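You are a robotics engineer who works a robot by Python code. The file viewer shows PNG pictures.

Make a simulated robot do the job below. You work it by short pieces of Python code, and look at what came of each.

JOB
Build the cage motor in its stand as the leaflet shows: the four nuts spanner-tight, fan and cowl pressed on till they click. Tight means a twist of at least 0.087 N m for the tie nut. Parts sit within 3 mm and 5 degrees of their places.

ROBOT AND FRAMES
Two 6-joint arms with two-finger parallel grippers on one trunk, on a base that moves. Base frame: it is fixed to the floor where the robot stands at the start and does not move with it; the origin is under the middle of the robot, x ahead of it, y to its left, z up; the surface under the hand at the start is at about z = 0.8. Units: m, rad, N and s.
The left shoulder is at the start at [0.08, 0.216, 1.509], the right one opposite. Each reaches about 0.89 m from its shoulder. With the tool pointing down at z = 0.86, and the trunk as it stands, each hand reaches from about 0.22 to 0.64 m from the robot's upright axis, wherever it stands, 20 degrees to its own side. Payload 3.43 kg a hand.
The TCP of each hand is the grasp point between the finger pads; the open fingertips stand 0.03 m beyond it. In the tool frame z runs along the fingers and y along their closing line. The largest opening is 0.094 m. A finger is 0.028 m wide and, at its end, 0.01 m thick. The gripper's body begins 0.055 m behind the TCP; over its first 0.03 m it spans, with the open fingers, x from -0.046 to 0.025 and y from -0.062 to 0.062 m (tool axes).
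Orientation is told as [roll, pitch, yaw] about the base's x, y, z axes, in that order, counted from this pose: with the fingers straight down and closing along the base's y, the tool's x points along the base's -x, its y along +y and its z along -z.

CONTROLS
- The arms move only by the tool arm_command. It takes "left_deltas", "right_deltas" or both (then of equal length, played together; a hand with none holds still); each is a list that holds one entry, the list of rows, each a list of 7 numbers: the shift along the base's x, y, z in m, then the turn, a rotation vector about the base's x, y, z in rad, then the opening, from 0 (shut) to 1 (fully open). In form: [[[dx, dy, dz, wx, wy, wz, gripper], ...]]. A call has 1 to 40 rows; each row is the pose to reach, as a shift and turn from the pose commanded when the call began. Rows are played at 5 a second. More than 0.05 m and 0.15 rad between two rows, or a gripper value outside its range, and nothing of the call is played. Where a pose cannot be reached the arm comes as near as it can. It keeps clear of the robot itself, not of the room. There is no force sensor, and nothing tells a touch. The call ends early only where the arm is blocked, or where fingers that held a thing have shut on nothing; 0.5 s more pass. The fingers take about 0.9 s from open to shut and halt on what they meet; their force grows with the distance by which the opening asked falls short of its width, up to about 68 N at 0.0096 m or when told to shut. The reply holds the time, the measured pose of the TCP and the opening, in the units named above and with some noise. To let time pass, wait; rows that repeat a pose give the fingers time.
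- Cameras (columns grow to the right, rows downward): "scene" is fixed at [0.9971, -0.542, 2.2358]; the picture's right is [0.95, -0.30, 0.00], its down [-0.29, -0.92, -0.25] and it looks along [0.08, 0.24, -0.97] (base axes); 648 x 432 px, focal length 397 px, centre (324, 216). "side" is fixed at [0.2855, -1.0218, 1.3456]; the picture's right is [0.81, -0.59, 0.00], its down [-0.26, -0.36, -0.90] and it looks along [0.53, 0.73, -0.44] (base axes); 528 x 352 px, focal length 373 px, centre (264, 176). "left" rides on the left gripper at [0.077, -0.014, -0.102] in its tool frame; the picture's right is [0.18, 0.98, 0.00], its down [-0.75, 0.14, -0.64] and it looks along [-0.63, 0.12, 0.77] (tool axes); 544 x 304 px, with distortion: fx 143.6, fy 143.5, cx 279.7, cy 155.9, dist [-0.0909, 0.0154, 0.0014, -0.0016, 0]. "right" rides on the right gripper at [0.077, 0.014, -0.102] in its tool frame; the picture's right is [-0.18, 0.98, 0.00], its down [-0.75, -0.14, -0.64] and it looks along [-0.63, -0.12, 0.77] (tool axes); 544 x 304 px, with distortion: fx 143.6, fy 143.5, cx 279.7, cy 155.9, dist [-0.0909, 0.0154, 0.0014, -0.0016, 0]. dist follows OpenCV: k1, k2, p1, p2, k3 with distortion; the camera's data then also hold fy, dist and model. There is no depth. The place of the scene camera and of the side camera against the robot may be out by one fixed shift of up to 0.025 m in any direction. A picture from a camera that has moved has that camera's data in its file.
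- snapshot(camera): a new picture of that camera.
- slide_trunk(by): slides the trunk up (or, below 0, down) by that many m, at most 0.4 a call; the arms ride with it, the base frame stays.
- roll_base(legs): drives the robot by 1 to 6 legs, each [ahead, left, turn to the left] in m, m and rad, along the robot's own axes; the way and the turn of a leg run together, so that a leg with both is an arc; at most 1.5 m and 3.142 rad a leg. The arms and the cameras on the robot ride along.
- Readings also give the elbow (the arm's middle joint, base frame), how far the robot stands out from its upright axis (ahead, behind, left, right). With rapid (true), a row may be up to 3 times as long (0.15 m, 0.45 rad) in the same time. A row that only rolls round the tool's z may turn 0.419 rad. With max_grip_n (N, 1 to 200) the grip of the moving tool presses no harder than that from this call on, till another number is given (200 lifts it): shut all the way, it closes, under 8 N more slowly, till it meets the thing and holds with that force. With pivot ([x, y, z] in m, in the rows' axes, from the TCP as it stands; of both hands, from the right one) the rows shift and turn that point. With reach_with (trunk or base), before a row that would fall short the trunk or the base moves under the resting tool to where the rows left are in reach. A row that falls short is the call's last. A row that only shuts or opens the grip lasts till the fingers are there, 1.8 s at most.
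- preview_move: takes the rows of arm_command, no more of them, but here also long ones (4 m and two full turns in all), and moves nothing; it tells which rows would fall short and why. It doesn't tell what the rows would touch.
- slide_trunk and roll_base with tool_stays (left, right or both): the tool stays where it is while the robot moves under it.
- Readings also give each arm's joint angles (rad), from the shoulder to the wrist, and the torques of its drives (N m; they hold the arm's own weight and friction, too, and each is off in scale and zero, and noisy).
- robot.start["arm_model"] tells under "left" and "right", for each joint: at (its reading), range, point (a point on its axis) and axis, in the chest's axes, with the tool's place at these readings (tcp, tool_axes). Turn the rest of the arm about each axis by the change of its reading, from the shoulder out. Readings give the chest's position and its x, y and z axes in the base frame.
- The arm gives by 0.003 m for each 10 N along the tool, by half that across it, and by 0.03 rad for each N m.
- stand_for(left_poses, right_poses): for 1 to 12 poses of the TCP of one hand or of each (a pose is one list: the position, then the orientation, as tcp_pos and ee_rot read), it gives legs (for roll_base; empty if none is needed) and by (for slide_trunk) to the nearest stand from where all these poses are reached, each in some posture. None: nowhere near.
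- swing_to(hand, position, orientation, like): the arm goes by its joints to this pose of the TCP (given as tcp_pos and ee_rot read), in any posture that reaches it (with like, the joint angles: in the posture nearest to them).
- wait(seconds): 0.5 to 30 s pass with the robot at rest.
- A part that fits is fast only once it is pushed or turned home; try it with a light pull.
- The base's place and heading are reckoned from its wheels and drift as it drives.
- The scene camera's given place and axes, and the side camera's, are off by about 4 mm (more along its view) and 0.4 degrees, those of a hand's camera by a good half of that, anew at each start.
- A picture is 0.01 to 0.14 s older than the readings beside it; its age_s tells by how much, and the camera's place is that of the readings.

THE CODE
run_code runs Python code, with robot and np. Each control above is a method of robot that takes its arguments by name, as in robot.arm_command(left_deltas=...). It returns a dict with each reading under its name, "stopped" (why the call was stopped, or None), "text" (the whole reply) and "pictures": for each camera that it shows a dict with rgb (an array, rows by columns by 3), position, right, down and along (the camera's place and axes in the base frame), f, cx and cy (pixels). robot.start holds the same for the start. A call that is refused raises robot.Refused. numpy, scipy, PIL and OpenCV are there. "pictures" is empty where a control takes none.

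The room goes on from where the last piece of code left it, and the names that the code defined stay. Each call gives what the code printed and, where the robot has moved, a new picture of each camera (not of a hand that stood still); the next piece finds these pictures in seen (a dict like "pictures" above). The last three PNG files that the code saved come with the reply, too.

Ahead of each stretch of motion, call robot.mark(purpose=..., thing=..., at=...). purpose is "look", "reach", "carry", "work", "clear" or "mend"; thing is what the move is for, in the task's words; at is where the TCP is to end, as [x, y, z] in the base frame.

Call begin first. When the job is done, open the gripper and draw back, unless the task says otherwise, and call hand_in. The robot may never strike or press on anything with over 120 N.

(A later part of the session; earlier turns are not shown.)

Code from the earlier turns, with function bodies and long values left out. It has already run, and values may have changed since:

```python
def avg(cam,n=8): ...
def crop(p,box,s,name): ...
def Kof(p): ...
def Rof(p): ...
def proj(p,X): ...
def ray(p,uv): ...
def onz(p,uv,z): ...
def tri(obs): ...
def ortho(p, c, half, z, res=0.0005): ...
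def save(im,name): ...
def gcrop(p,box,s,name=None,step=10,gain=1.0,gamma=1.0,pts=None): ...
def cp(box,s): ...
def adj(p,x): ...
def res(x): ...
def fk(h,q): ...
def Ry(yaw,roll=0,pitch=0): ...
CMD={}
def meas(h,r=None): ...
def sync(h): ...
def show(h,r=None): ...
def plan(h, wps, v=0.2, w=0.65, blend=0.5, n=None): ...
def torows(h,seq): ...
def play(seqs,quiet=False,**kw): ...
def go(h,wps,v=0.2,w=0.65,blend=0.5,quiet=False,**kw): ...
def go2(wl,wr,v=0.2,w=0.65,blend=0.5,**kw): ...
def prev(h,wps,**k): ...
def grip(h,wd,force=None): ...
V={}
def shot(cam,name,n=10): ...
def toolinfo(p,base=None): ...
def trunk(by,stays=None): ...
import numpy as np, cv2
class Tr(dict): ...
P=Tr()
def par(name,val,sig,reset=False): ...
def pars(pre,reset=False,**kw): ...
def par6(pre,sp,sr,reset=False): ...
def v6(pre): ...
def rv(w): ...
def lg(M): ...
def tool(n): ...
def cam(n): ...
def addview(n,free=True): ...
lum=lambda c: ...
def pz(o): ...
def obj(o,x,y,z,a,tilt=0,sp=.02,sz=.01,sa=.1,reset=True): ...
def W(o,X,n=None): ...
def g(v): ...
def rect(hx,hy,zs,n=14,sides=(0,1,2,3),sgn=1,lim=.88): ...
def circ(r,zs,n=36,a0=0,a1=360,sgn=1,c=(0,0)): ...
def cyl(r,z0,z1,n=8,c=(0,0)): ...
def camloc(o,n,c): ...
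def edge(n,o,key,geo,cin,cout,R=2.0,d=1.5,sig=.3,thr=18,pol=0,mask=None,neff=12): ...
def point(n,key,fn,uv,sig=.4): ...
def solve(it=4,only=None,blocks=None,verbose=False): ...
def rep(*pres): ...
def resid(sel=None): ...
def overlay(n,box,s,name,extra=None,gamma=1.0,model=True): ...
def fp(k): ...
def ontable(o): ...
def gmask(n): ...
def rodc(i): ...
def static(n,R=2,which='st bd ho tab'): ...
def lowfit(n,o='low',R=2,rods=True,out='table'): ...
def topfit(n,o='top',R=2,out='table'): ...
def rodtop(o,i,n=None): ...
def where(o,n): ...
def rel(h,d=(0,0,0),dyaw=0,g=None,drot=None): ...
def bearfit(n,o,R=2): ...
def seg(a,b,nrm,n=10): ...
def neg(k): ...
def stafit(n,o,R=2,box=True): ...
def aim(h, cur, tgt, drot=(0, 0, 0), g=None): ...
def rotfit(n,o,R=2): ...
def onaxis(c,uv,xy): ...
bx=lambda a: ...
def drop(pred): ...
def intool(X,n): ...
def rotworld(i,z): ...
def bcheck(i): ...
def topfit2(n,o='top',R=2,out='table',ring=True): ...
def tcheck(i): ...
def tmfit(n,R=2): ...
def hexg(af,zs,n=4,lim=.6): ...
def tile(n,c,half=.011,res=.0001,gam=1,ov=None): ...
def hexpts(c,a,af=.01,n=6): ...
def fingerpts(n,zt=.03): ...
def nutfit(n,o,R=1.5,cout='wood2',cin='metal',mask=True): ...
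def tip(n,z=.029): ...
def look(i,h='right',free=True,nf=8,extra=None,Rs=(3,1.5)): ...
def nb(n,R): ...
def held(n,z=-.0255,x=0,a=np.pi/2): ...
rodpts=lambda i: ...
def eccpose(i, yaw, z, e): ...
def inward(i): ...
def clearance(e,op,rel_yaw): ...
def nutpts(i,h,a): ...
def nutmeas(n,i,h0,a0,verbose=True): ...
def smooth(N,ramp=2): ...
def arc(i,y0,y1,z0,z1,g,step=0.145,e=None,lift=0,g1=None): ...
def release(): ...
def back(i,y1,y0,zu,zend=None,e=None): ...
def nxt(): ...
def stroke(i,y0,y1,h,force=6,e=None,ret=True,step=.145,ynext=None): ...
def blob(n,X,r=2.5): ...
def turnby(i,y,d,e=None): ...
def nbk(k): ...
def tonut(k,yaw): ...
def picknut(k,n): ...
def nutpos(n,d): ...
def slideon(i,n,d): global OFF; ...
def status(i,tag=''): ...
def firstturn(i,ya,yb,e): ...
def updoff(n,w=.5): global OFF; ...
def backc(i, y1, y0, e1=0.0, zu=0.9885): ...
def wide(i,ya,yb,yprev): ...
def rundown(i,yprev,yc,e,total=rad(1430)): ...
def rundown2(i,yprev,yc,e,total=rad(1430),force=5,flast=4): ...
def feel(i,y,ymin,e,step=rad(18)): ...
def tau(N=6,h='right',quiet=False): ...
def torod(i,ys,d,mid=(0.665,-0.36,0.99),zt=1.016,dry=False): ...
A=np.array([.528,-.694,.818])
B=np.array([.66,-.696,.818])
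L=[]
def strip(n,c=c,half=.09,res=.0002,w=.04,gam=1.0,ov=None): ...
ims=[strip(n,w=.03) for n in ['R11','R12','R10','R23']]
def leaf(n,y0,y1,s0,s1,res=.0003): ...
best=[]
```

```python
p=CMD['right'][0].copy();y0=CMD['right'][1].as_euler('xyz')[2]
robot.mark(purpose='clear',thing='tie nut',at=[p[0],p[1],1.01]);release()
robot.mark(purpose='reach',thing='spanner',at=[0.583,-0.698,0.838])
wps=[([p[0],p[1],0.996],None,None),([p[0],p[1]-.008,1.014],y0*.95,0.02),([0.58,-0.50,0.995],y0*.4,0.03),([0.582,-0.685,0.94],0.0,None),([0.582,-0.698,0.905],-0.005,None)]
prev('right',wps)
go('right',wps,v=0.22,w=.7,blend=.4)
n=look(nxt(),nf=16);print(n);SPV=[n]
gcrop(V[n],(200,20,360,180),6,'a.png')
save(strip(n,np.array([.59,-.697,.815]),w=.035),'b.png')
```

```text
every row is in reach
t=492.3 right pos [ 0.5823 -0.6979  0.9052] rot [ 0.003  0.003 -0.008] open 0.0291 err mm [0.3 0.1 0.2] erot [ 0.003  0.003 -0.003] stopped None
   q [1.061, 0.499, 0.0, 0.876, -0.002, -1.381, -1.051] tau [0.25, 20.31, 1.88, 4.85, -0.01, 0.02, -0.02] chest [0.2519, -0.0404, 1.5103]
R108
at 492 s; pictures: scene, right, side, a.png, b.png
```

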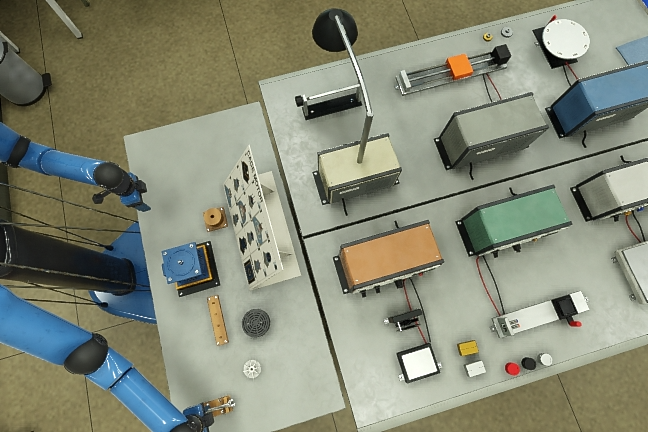

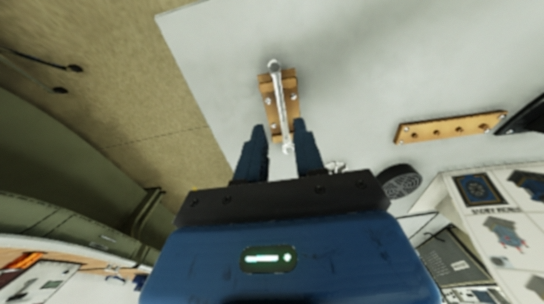

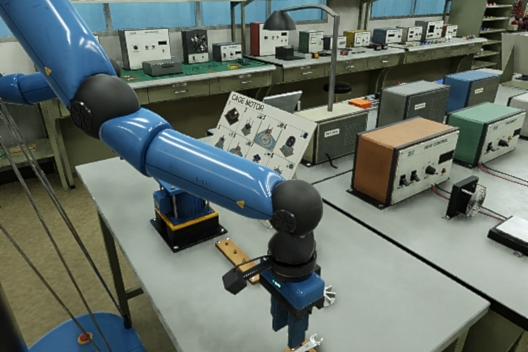

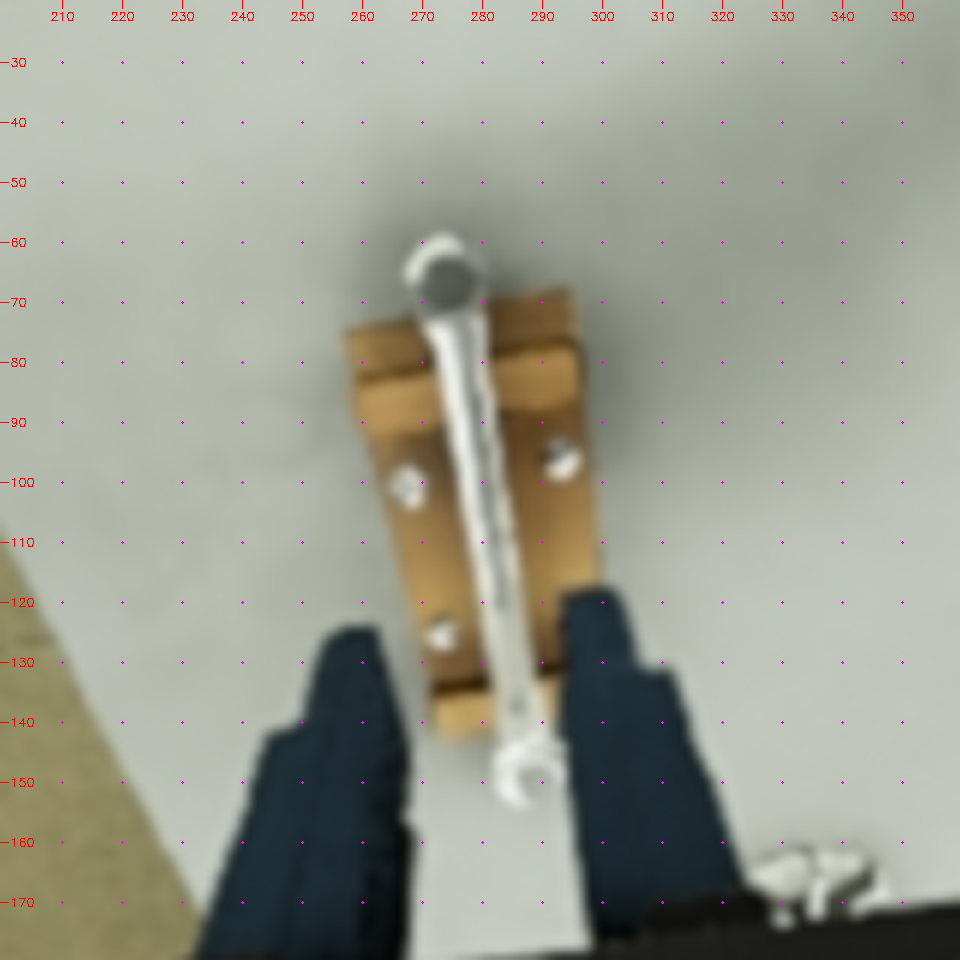

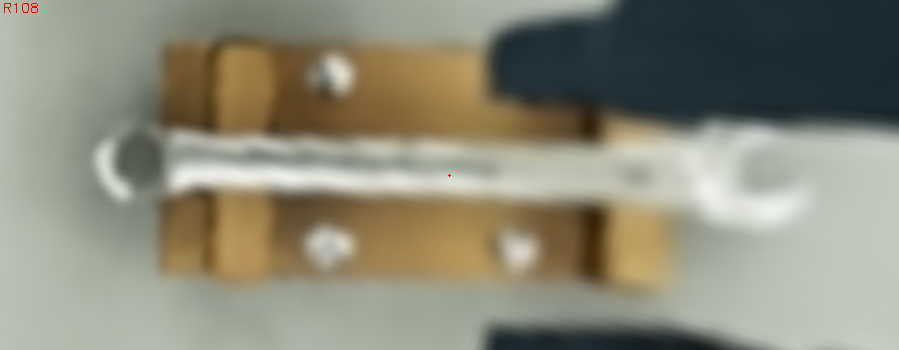

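```python
trunk(-0.04)
n=look(nxt(),nf=24);print(n);SPV.append(n)
gcrop(V[n],(220,20,340,180),6,'a.png')
save(np.vstack([strip(k,np.array([.59,-.695,.818]),w=.03) for k in SPV]),'b.png')
save(np.hstack([tile(k,np.array([.5275,-.694,.818]),.014,.00007) for k in SPV+['R12']]),'c.png')
```

```text
t=493.4 left pos [0.5509 0.0293 0.9339] rot [-0.004 -0.004 -0.002] open 0.061 err mm [-1.1 -0.7 -1.1] erot [-0.004 -0.004 -0.002] stopped None
   q [-0.588, -0.248, 0.0, 2.035, 0.002, -1.782, 0.583] tau [0.09, 4.04, 0.51, 5.75, -0.05, 0.08, 0.22] chest [0.2514, -0.039, 1.4671]
t=493.4 right pos [ 0.5814 -0.6996  0.8655] rot [ 0.003  0.003 -0.004] open 0.0291 err mm [-0.6 -1.6  0.5] erot [0.003 0.003 0.001] stopped None
   q [1.061, 0.497, 0.0, 0.883, -0.002, -1.382, -1.051] tau [0.61, 21.33, 1.7, 4.33, 0.11, 0.09, -0.05] chest [0.2514, -0.039, 1.4671]
[-0.8, 0.04]
R109
at 493 s; pictures: scene, right, left, side, a.png, b.png, c.png
```

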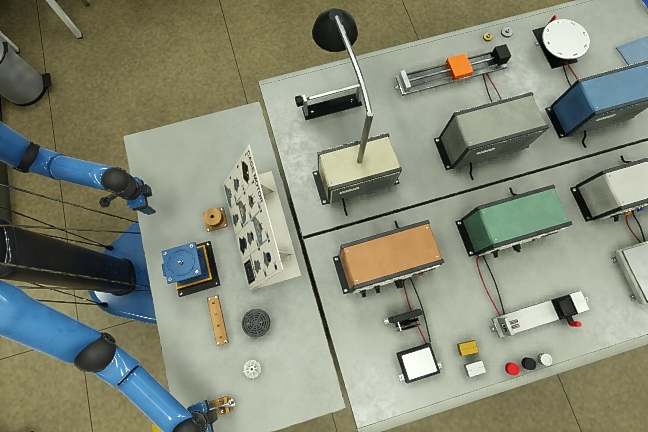

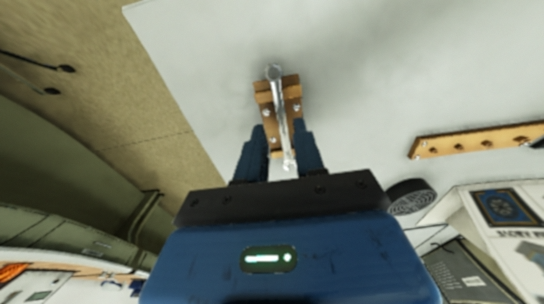

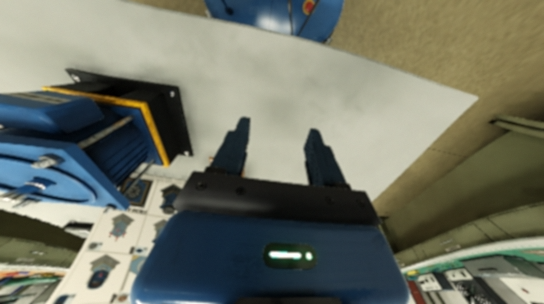

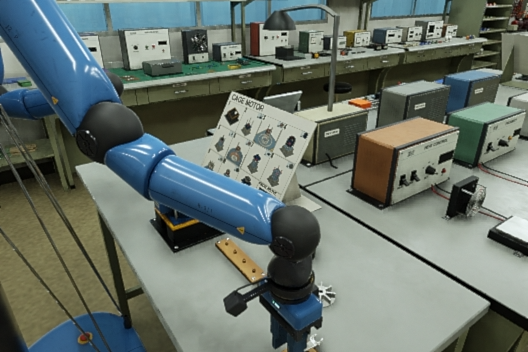

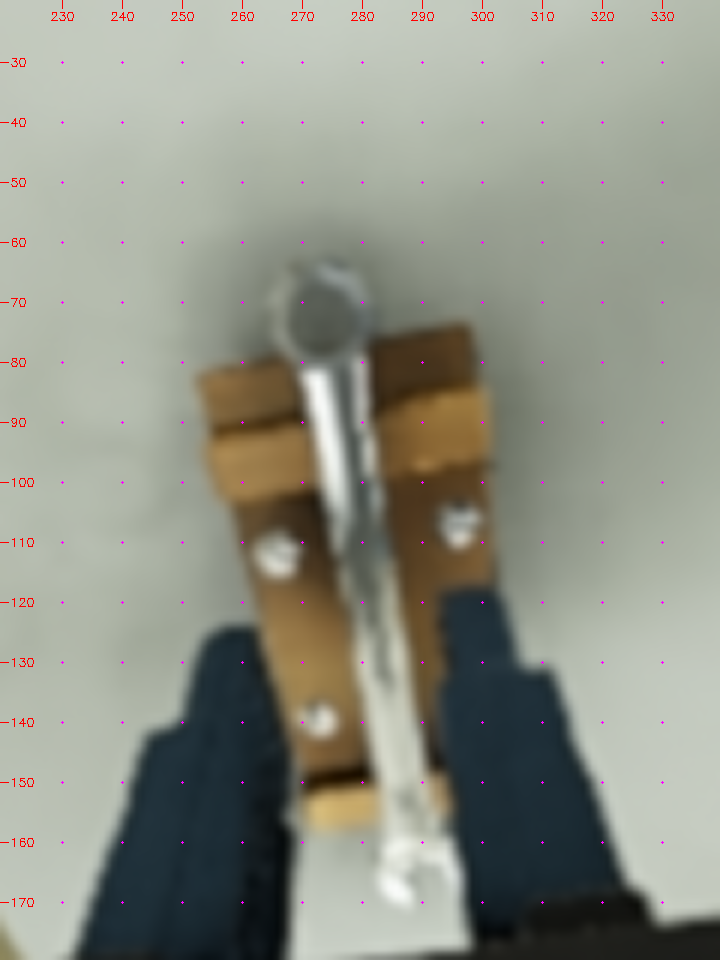

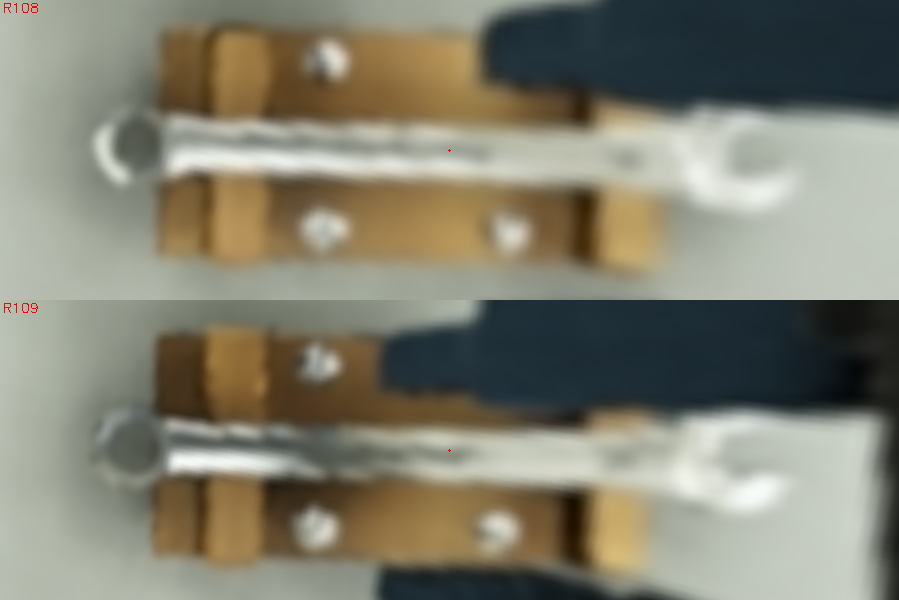

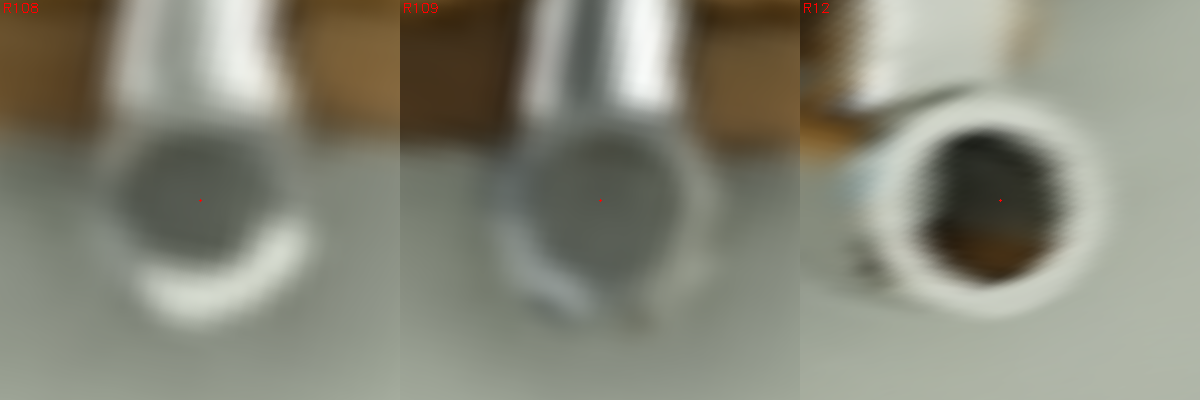

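```python
import linecache,re
cnt=0
for k,v in list(linecache.cache.items()):
    if k.startswith('code') and len(v)>2:
        for l in v[2]:
            if re.search(r"def pars|pars\('dbd|pars\('dn|def ontable|def point|point\(|CL *=|CL\[|def gmask|def g\(|def rep|def resid|def drop|def where|def W\(|def ortho|def nbk",l): print(k,l.rstrip()[:260]);cnt+=1
print(cnt)
```

```text
code2 def ortho(p,c,half,z,res=0.0005):
code14 def pars(pre,reset=False,**kw):
code14 CL=dict(any=lambda c:True,
code14 def W(o,X,n=None):
code14 def g(v): return P[v] if isinstance(v,str) else (v() if callable(v) else v)
code14                 if np.linalg.norm(a-b)>thr and CL[cin](a) and CL[cout](b) and pol*(lum(b)-lum(a))>=0 and (best is None or gm[j]>gm[best]): best=j
code14 def point(n,key,fn,uv,sig=.4):
code14 def rep(*pres):
code14 def resid(sel=None):
code14     for c,uv in OBS[k].items(): point(vn[c],k,fp(k),uv,sg)
code14         if k in MORE[n]: point(n,k,fp(k),c3(*MORE[n][k]),sg*1.3)
code15 def ontable(o): BLK[('con',o)]=lambda:np.array([(P[o+'.z']-P['T.z'])/.0001])
code15 pars('dbd',hx=(.02,.003),hy=(.085,.003),z=(.01,.003));pars('dho',h=(.04,.003),z=(.003,.002))
code15 def gmask(n):
code15 point('L2','rod2',rodtop('low',2),q(430,283));point('L2','rod1',rodtop('low',1),q(1018,420));point('L2','rod3',rodtop('low',3),q(383,878),.6)
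code15 point('L3','rod2',rodtop('low',2),q(327,416));point('L3','rod1',rodtop('low',1),q(1187,610))
code18 def where(o,n):
code19 CL['yellow']=lambda c:c[0]-c[2]>55 and c[0]>100 and c[2]<0.55*c[0]
code23 i0=src.index('def edge(');i1=src.index('def point(')
code23 CL['orange']=lambda c:c[0]-c[2]>35
code23 point('S10','b1',lambda:W('b1',[0,0,P['db.h']]),cp((160,290),7)(399,487));point('D10','b1',lambda:W('b1',[0,0,P['db.h']]),cp((200,230),8)(481,535))
code25 CL['white']=lambda c:lum(c)>95
code36 def drop(pred):
code48     point(n,f'rod{i}',rodtop('m2',i),u,.3)
code52 for k,u in zip((4,3,2,1),[(242,405),(613,350),(978,297),(1342,247)]): point('R12',f'nut{k}',fp(f'nut{k}'),qq(*u),.3)
code52 point('R43','nut2',fp('nut2'),(294,92.3),.4);point('R43','nut3',fp('nut3'),(314.2,46.7),.4)
code54 pars('dn',af=(.010,.0003),h=(.0052,.0003),top=(.0222,.001))
code54 CL['metal']=lambda c:c[0]-c[2]<0.22*c[0]+6
code54 CL['wood2']=lambda c:c[0]-c[2]>0.3*c[0]
code69 def nbk(k):
code98             if re.search(r"def pars|pars\('dbd|pars\('dn|def ontable|def point|point\(|CL *=|CL\[|def gmask|def g\(|def rep|def resid|def drop|def where|def W\(|def ortho|def nbk",l): print(k,l.rstrip()[:260]);cnt+=1
31
at 493 s; pictures: none, as the robot has not moved
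```

```python
obj('rs',.588,-.695,P['T.z'],-.016,sp=.005,sa=.03);ontable('rs')
pars('drs',True,hx=(.052,.003),hy=(.025,.002),z=(.005,.002),sx=(.02,.002),sy=(.018,.002),sz=(.007,.002),bx=(.037,.002),bt=(.005,.001),bz=(.016,.003))
SCR=[(-1,-1),(-1,1),(1,-1),(1,1)]
scr=lambda s:(lambda:W('rs',[s[0]*P['drs.sx'],s[1]*P['drs.sy'],P['drs.sz']]))
def screwblob(n,s,r=.0065):
    c=cam(n);X=scr(s)();u0=proj(c,X)
    if not(8<u0[0]<c['rgb'].shape[1]-8 and 8<u0[1]<c['rgb'].shape[0]-8): return None
    m=gmask(n)
    if m is not None and not m(u0[None])[0]: return None
    for it in range(4):
        a=np.arange(-r,r+1e-9,.0003);dx,dy=np.meshgrid(a,a);Y=X+np.stack([dx,dy,0*dx],-1);uv=proj(c,Y).astype(np.float32)
        im=cv2.remap(c['rgb'].astype(np.float32),uv[...,0],uv[...,1],cv2.INTER_CUBIC)
        sat=(im[...,0]-im[...,2])/(im[...,0]+1);w=np.clip((.33-sat)/.12,0,1)*(np.hypot(dx,dy)<r*.88)
        if w.sum()<20: return None
        X=(Y*w[...,None]).sum((0,1))/w.sum()
    return proj(c,X)
def rsfit(n,R=2,sides=(0,1,2,3),screws=SCR):
    edge(n,'rs','o',rect('drs.hx','drs.hy',[0,'drs.z'],sides=[s for s in sides if s in(1,3)],lim=.5),'wood','table',R=R,sig=.4,mask=gmask(n))
    if 2 in sides: edge(n,'rs','e',rect('drs.hx','drs.hy',[0,'drs.z'],sides=(2,),n=20),'wood2','metal',R=R,sig=.4,mask=lambda u:np.abs(np.linspace(-.88,.88,20))>.42)
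    for s in screws:
        u=screwblob(n,s)
        if u is not None: point(n,f'rs{s}',scr(s),u,.4)
for s,u in zip(SCR,[(267.4,100.75),(292.9,95.9),(273.25,125.4)]): point('R108',f'rs{s}',scr(s),u,.4)
for s,u in zip(SCR,[(265.75,112.1),(296.1,106.75),(272.75,139.6)]): point('R109',f'rs{s}',scr(s),u,.4)
VS=['R108','R109','R11','R12','R23','R94','R95','S10']
onl=lambda a:a.split('.')[0] in ('rs','drs','sp','dsp','v_R108','v_R109')
blk=lambda k:k[0] in VS or k==('con','rs')
solve(3,only=onl,blocks=blk);rep('rs','drs')
for R in (2.5,1.5):
    for n in VS:
        if n in('R108','R109','S10'): rsfit(n,R)
        else: rsfit(n,R,sides=(1,),screws=[(-1,1),(1,1)])
    solve(3,only=onl,blocks=blk)
rep('rs','drs','v_R108','v_R109');resid(lambda k:k[0] in VS and (k[1]=='rs' or str(k[-1]).startswith('rs')))
def boxpts(o,x,y,z,n=None,k=12):
    L=[];s=np.linspace(0,1,k)[:,None]
    C=np.array([[a,b,c] for a in x for b in y for c in z])
    for i in range(8):
        for j in range(i):
            if (i^j) in (1,2,4): L.append(C[i]+s*(C[j]-C[i]))
    return W(o,np.vstack(L),n)
def rspts():
    hx,hy,z,bx,bt,bz=[P['drs.'+k] for k in('hx','hy','z','bx','bt','bz')]
    return np.vstack([boxpts('rs',(-hx,hx),(-hy,hy),(0,z),k=20)]+[boxpts('rs',(s*bx-bt,s*bx+bt),(-hy,hy),(z,bz)) for s in(1,-1)])
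gcrop(cam('R12'),(40,40,200,200),7,'a.png',pts=[rspts(),np.array([scr(s)() for s in SCR])])
gcrop(cam('R95'),(0,20,160,180),7,'b.png',pts=[rspts(),np.array([scr(s)() for s in SCR])])
gcrop(cam('R109'),(240,55,320,175),9,'c.png',pts=[rspts(),np.array([scr(s)() for s in SCR])])
```

```text
rs x=588.1(0.9) y=-694.9(0.3) z=799.9(0.1) a=-9.2(9.7)
drs hx=52.0(0.0) hy=25.0(0.0) z=5.0(0.0) sx=19.7(0.4) sy=17.9(0.3) sz=6.4(1.9) bx=37.0(0.0) bt=5.0(0.0) bz=16.0(0.0)
rs x=589.1(0.1) y=-695.1(0.2) z=800.0(0.1) a=-15.8(3.2)
drs hx=55.1(0.2) hy=25.0(0.2) z=4.5(1.1) sx=20.0(0.1) sy=18.4(0.2) sz=4.5(0.3) bx=37.0(0.0) bt=5.0(0.0) bz=16.0(0.0)
v_R108 0=-0.5(0.2) 1=-0.7(0.2) 2=-0.4(0.2) 3=1.0(0.6) 4=0.4(0.7) 5=1.5(0.6)
v_R109 0=0.2(0.2) 1=0.9(0.2) 2=-0.9(0.2) 3=-0.6(0.6) 4=0.0(0.7) 5=-1.7(0.6)
R108 pt/rs(-1, -1):2:0.2 pt/rs(-1, 1):2:1.2 pt/rs(1, -1):2:0.3 rs/o:23:0.6 rs/e:10:0.7
R109 pt/rs(-1, -1):2:0.5 pt/rs(-1, 1):2:0.4 pt/rs(1, -1):2:0.8 rs/o:10:0.7 rs/e:10:0.3
R11 pt/rs(-1, 1):2:0.4 pt/rs(1, 1):2:0.8 rs/o:14:0.4
R12 pt/rs(-1, 1):2:2.3 pt/rs(1, 1):2:1.7 rs/o:14:1.8
R23 pt/rs(-1, 1):2:1.5 pt/rs(1, 1):2:0.6 rs/o:14:1.7
R94 pt/rs(-1, 1):2:0.4 pt/rs(1, 1):2:1.1 rs/o:14:0.4
R95 pt/rs(-1, 1):2:1.8 pt/rs(1, 1):2:1.5 rs/o:14:2.8
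S10 pt/rs(-1, -1):2:0.8 pt/rs(-1, 1):2:0.6 pt/rs(1, -1):2:0.9 pt/rs(1, 1):2:0.5 rs/o:27:0.8 rs/e:10:1.2
at 493 s; pictures: a.png, b.png, c.png
```

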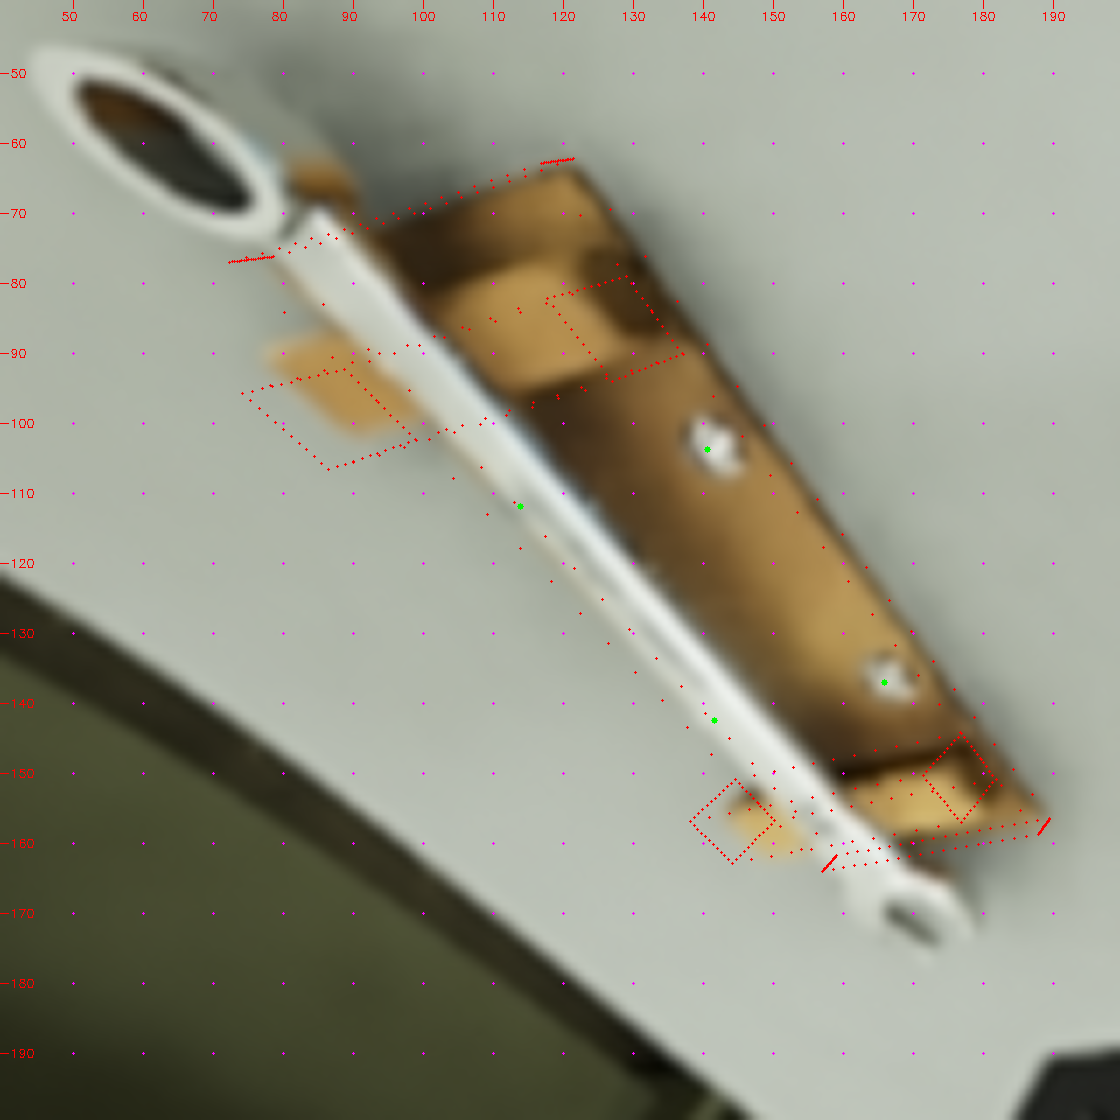

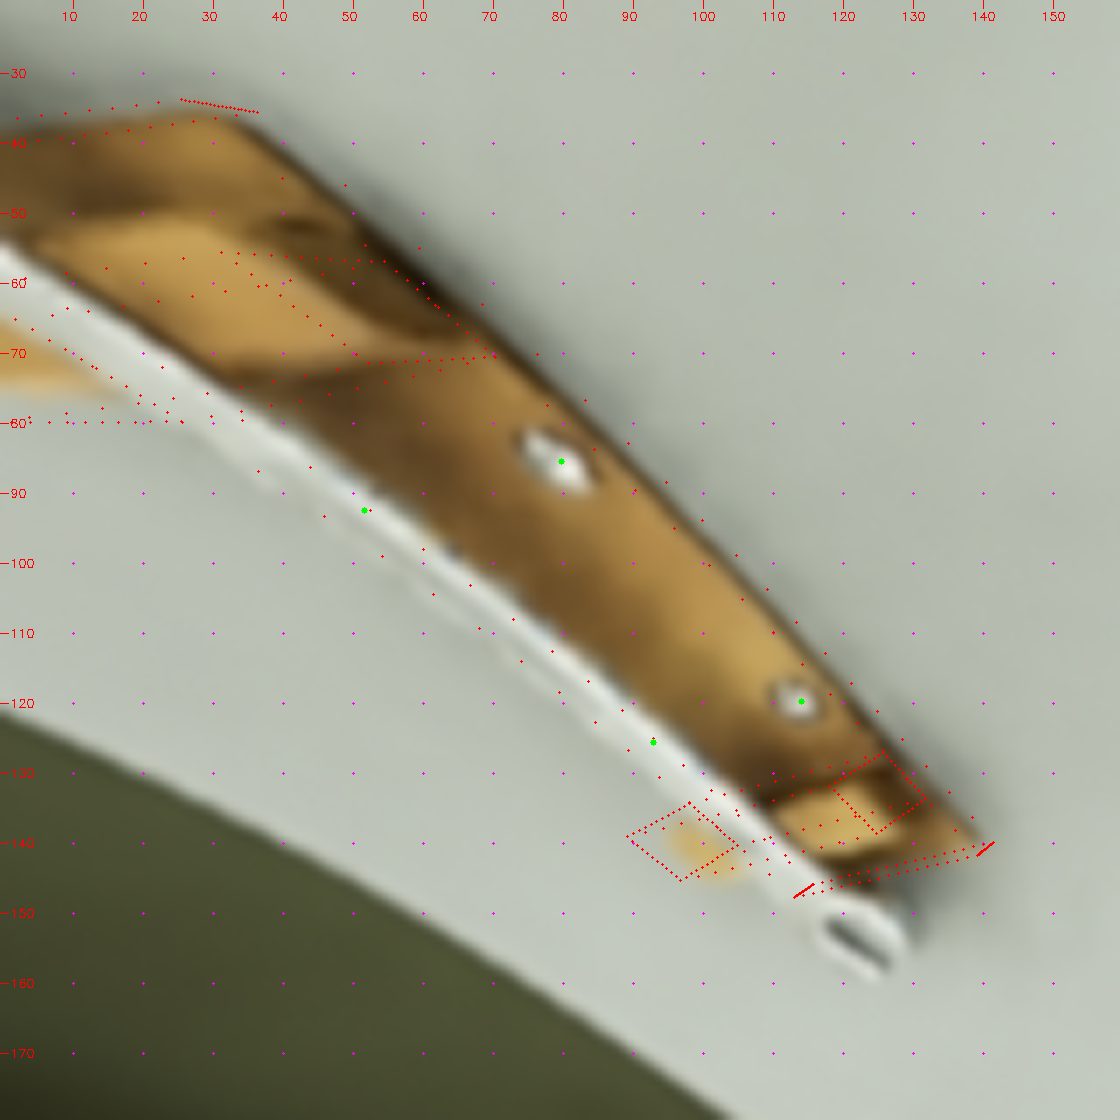

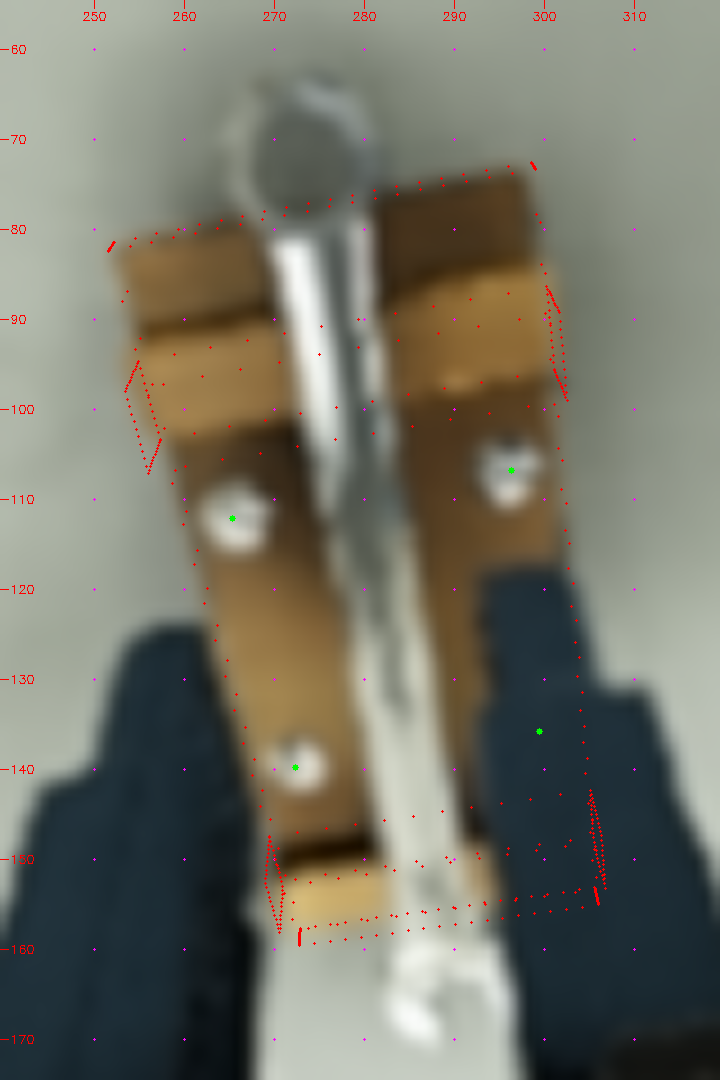

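```python
obj('sp',.5275,-.694,.815,-.016,sp=.003,sz=.003,sa=.02)
pars('dsp',True,ro=(.008,.001),af=(.0104,.001),rt=(.004,.002),rb=(-.004,.002),w=(.0055,.001),w2=(.0055,.001),t=(.0015,.0005),ha=(0,.3))
pars('drs',True,bx=(.04,.002),bz=(.014,.002))
def shank(x0,x1,n=14,sides=(1,-1)):
    def f(cc=None):
        x=np.tile(np.linspace(x0,x1,n),len(sides));s=np.repeat(sides,n);w=P['dsp.w']+(P['dsp.w2']-P['dsp.w'])*(x-.01)/.09
        return [np.c_[x,s*w,0*x+z*P['dsp.t']] for z in(1,-1)],np.tile([1.,0,0],(len(x),1)),np.c_[0*x,s,0*x]
    return f
def hexin(z='dsp.rt',n=5,lim=.85):
    def f(cc=None):
        a=np.repeat(np.arange(6)*np.pi/3,n)+P['dsp.ha'];N=np.c_[np.cos(a),np.sin(a),0*a];T=np.cross([0,0,1],N);s=np.tile(np.linspace(-lim,lim,n),6)[:,None]
        return [(N+T*s*np.tan(np.pi/6))*P['dsp.af']/2+[0,0,g(z)]],T,-N
    return f
pars('dsp',True,ri=(.0055,.001))
def blocktop(sx,sy):
    return seg([lambda:sx*P['drs.bx']-.003,lambda:sy*P['drs.hy'],'drs.bz'],[lambda:sx*P['drs.bx']+.003,lambda:sy*P['drs.hy'],'drs.bz'],[0,sy,0],5)
VS=['R108','R109','R11','R12','R23','R94','R95','S10']
onl=lambda a:a.split('.')[0] in ['rs','drs','sp','dsp']+['v_'+n for n in VS]
for R in (3,2,1.5):
    for n in VS:
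        top=n in('R108','R109','S10')
        edge(n,'sp','sh',shank(.012,.095,sides=(1,-1) if top or n=='R23' else (1,)),'metal','wood2',R=R,chan=[-1,0,1],mask=gmask(n),thr=10)
        if n in('R11','R12'): edge(n,'sp','sh2',shank(.018,.025,5,sides=(-1,)),'metal','wood2',R=R,chan=[-1,0,1],thr=10)
        if n in('R11','R12','R23','R108','R109','S10'): edge(n,'sp','ri',circ('dsp.ri',['dsp.rt'],sgn=-1),'any','dim',R=min(R,2),pol=-1,thr=10,d=1.2)
        if not top:
            for sx in(1,-1): edge(n,'rs',f'b{sx}',blocktop(sx,-1),'wood','table',R=R,chan=[1,0,-1])
    solve(3,only=onl,blocks=blk)
rep('rs','drs','sp','dsp');resid(lambda k:k[0] in VS and k[1] in('rs','sp'))
def sppts(o='sp',n=None):
    return W(o,np.vstack(circ('dsp.ro',['dsp.rt','dsp.rb'])()[0]+circ('dsp.ri',['dsp.rt'])()[0]+shank(.008,.11,40)()[0]),n)
save(np.hstack([gcrop(cam('R12'),(35,35,115,105),8,pts=[sppts()]),gcrop(cam('R11'),(60,35,140,105),8,pts=[sppts()])]),'a.png')
def polar(n,o,z,r0=.003,r1=.009):
    a=np.radians(np.arange(0,360,3));r=np.arange(r0,r1,.00005);A,R_=np.meshgrid(a,r);X=np.stack([R_*np.cos(A),R_*np.sin(A),0*A+z],-1)
    c=cam(n);uv=proj(c,W(o,X,n)).astype(np.float32);return a,r,cv2.remap(c['rgb'].astype(np.float32),uv[...,0],uv[...,1],cv2.INTER_CUBIC)
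ims=[]
for n in('R11','R12','R23','R108','R109'):
    a,r,im=polar(n,'sp',P['dsp.rt']);L=lum(im);i0,i1=np.searchsorted(r,[.0037,.0070]);lo=L[i0];hi=L[i0:i1+8].max(0)
    e=r[i0]+(np.clip((hi-L[i0:i1])/(hi-lo+1e-6),0,1)*(np.arange(i0,i1)[:,None]<=i0+L[i0:i1+8].argmax(0))).sum(0)*.00005
    F=lambda k:(e*np.exp(1j*k*a)).mean()*2
    print(n,'r',round(e.mean()*1e3,2),[(k,round(abs(F(k))*1e3,3),round(np.degrees(np.angle(F(k)))/k,1)) for k in(4,5,6,7,8,12)])
    ims.append(cv2.resize(np.clip((im-im.min())/(im.max()-im.min())*255,0,255).astype(np.uint8),(960,160)))
save(np.vstack(ims),'b.png')
```

```text
rs x=589.2(0.2) y=-695.1(0.1) z=799.9(0.1) a=-17.4(1.9)
drs hx=55.2(0.2) hy=24.9(0.2) z=4.7(1.0) sx=20.0(0.1) sy=18.3(0.2) sz=4.3(0.3) bx=40.0(2.0) bt=5.0(0.0) bz=11.7(0.2)
sp x=527.1(0.1) y=-694.2(0.1) z=814.8(0.2) a=-26.5(1.9)
dsp ro=8.0(0.0) af=10.4(0.0) rt=3.4(0.1) rb=-4.0(0.0) w=5.2(0.1) w2=6.2(0.2) t=0.6(0.1) ha=0.0(0.0) ri=5.6(0.0)
R108 rs/o:23:0.7 rs/e:10:0.8 sp/sh:28:0.9 sp/ri:36:0.9
R109 rs/o:10:0.7 rs/e:10:0.4 sp/sh:26:1.1 sp/ri:34:0.5
R11 rs/o:14:0.2 sp/sh:14:2.3 sp/sh2:5:0.3 sp/ri:36:0.4 rs/b1:5:0.6 rs/b-1:5:0.4
R12 rs/o:14:0.5 sp/sh:14:1.5 sp/sh2:5:0.7 sp/ri:36:0.9 rs/b1:5:0.7 rs/b-1:5:0.1
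R23 rs/o:14:1.0 sp/sh:23:1.4 sp/ri:36:1.2 rs/b1:5:0.4 rs/b-1:5:0.4
R94 rs/o:14:0.1 sp/sh:12:1.2 rs/b1:5:0.4
R95 rs/o:14:0.2 sp/sh:10:1.7 rs/b1:5:0.8
S10 rs/o:27:0.8 rs/e:10:1.3 sp/sh:27:0.8 sp/ri:36:1.5
R11 r 5.25 [(4, np.float64(0.024), np.float64(33.1)), (5, np.float64(0.037), np.float64(30.7)), (6, np.float64(0.028), np.float64(19.6)), (7, np.float64(0.031), np.float64(22.1)), (8, np.float64(0.018), np.float64(4.8)), (12, np.float64(0.01), np.float64(0.4))]
R12 r 5.33 [(4, np.float64(0.07), np.float64(35.9)), (5, np.float64(0.026), np.float64(-34.1)), (6, np.float64(0.029), np.float64(4.2)), (7, np.float64(0.013), np.float64(19.0)), (8, np.float64(0.012), np.float64(-3.0)), (12, np.float64(0.026), np.float64(-1.1))]
R23 r 5.17 [(4, np.float64(0.036), np.float64(-32.6)), (5, np.float64(0.08), np.float64(18.9)), (6, np.float64(0.038), np.float64(-28.9)), (7, np.float64(0.019), np.float64(-3.5)), (8, np.float64(0.02), np.float64(15.7)), (12, np.float64(0.014), np.float64(-2.0))]
R108 r 5.3 [(4, np.float64(0.035), np.float64(-11.0)), (5, np.float64(0.122), np.float64(-33.4)), (6, np.float64(0.126), np.float64(-27.8)), (7, np.float64(0.047), np.float64(25.3)), (8, np.float64(0.009), np.float64(-7.9)), (12, np.float64(0.027), np.float64(2.9))]
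R109 r 5.51 [(4, np.float64(0.042), np.float64(-14.6)), (5, np.float64(0.055), np.float64(-13.9)), (6, np.float64(0.104), np.float64(-17.8)), (7, np.float64(0.164), np.float64(-20.5)), (8, np.float64(0.111), np.float64(-10.5)), (12, np.float64(0.052), np.float64(2.2))]
at 493 s; pictures: a.png, b.png
```

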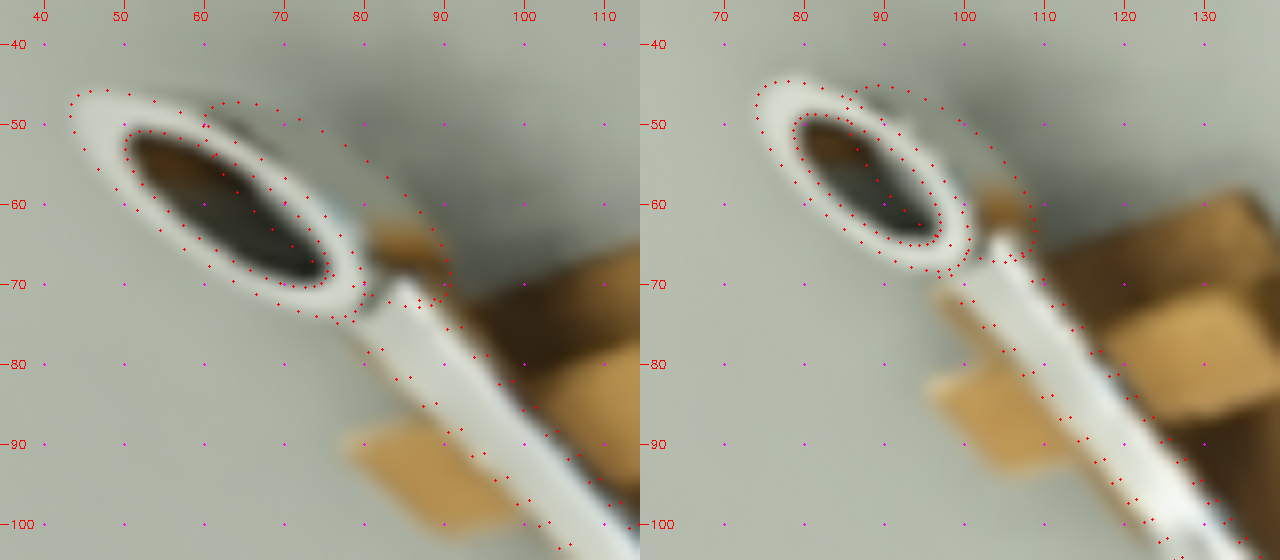

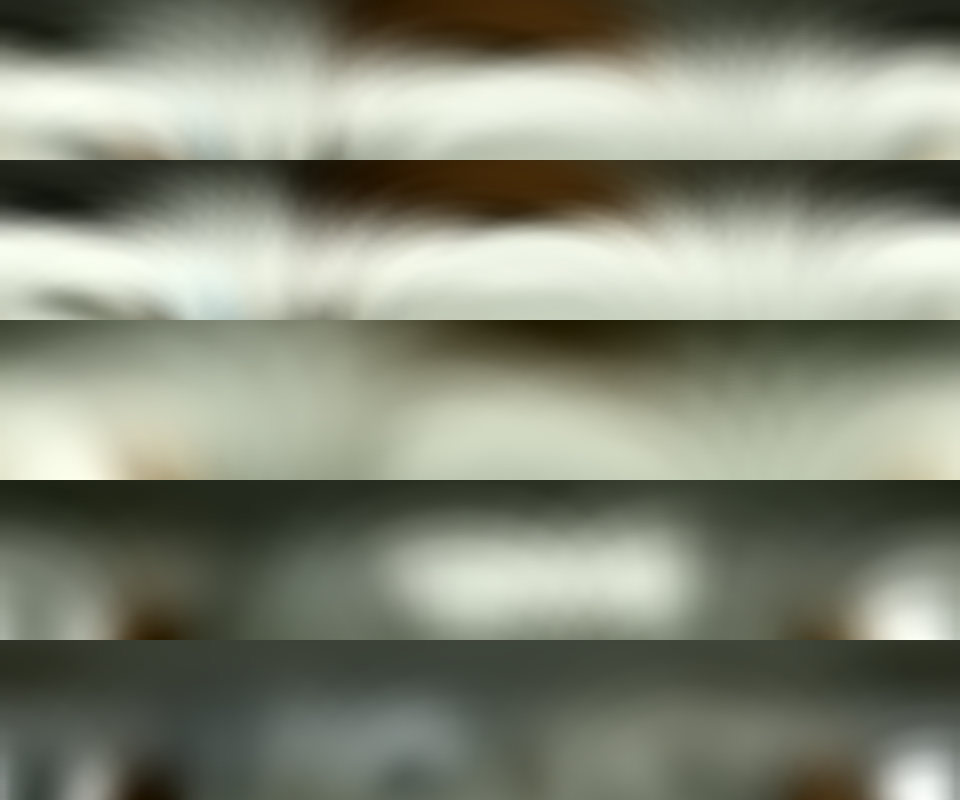

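```python
robot.mark(purpose='reach',thing='spanner',at=[0.594,-0.696,0.839])
ya=-np.pi-.022
wps=[([0.586,-0.6973,0.863],ya/3,None),([0.590,-0.6966,0.860],2*ya/3,0.026),([0.5935,-0.696,0.853],ya,0.024)]
prev('right',wps)
go('right',wps,v=.1,w=.72,blend=.3)
def rsx(n,R): rsfit(n,R,sides=(1,3))
n=look(nxt(),nf=24,extra=rsx);print(n,tip(n,.03));SPV.append(n)
gcrop(cam(n),(225,45,335,180),8,'a.png',pts=[rspts(),sppts()])
save(np.vstack([strip(k,np.array([.59,-.695,.816]),w=.03) for k in SPV]),'b.png')
save(np.hstack([tile(k,np.array([.648,-.697,.817]),.02,.0001) for k in [n,'D10','S10']]),'c.png')
```

```text
right hand would fall short: row 27 (row 27: joint 6 at its end (1 is at the shoulder); short by 0.001 m and 1.152 rad; another posture of the arm reaches the last pose; with reach_with the robot looks for a place from which the rows are in reach)
t=499.2 right pos [ 0.5952 -0.6977  0.8511] rot [-0.002 -0.004  3.123] open 0.0251 err mm [ 1.7 -1.7 -1.9] erot [0.0021 0.004  0.0034] stopped None
   q [1.038, 0.536, 0.0, 0.773, -0.002, -1.312, 2.126] tau [0.59, 21.45, 1.92, 4.75, 0.16, 0.01, -0.04] chest [0.2518, -0.0392, 1.4671]
R110 [ 0.5935 -0.6966  0.8219]
at 499 s; pictures: scene, right, side, a.png, b.png, c.png
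```

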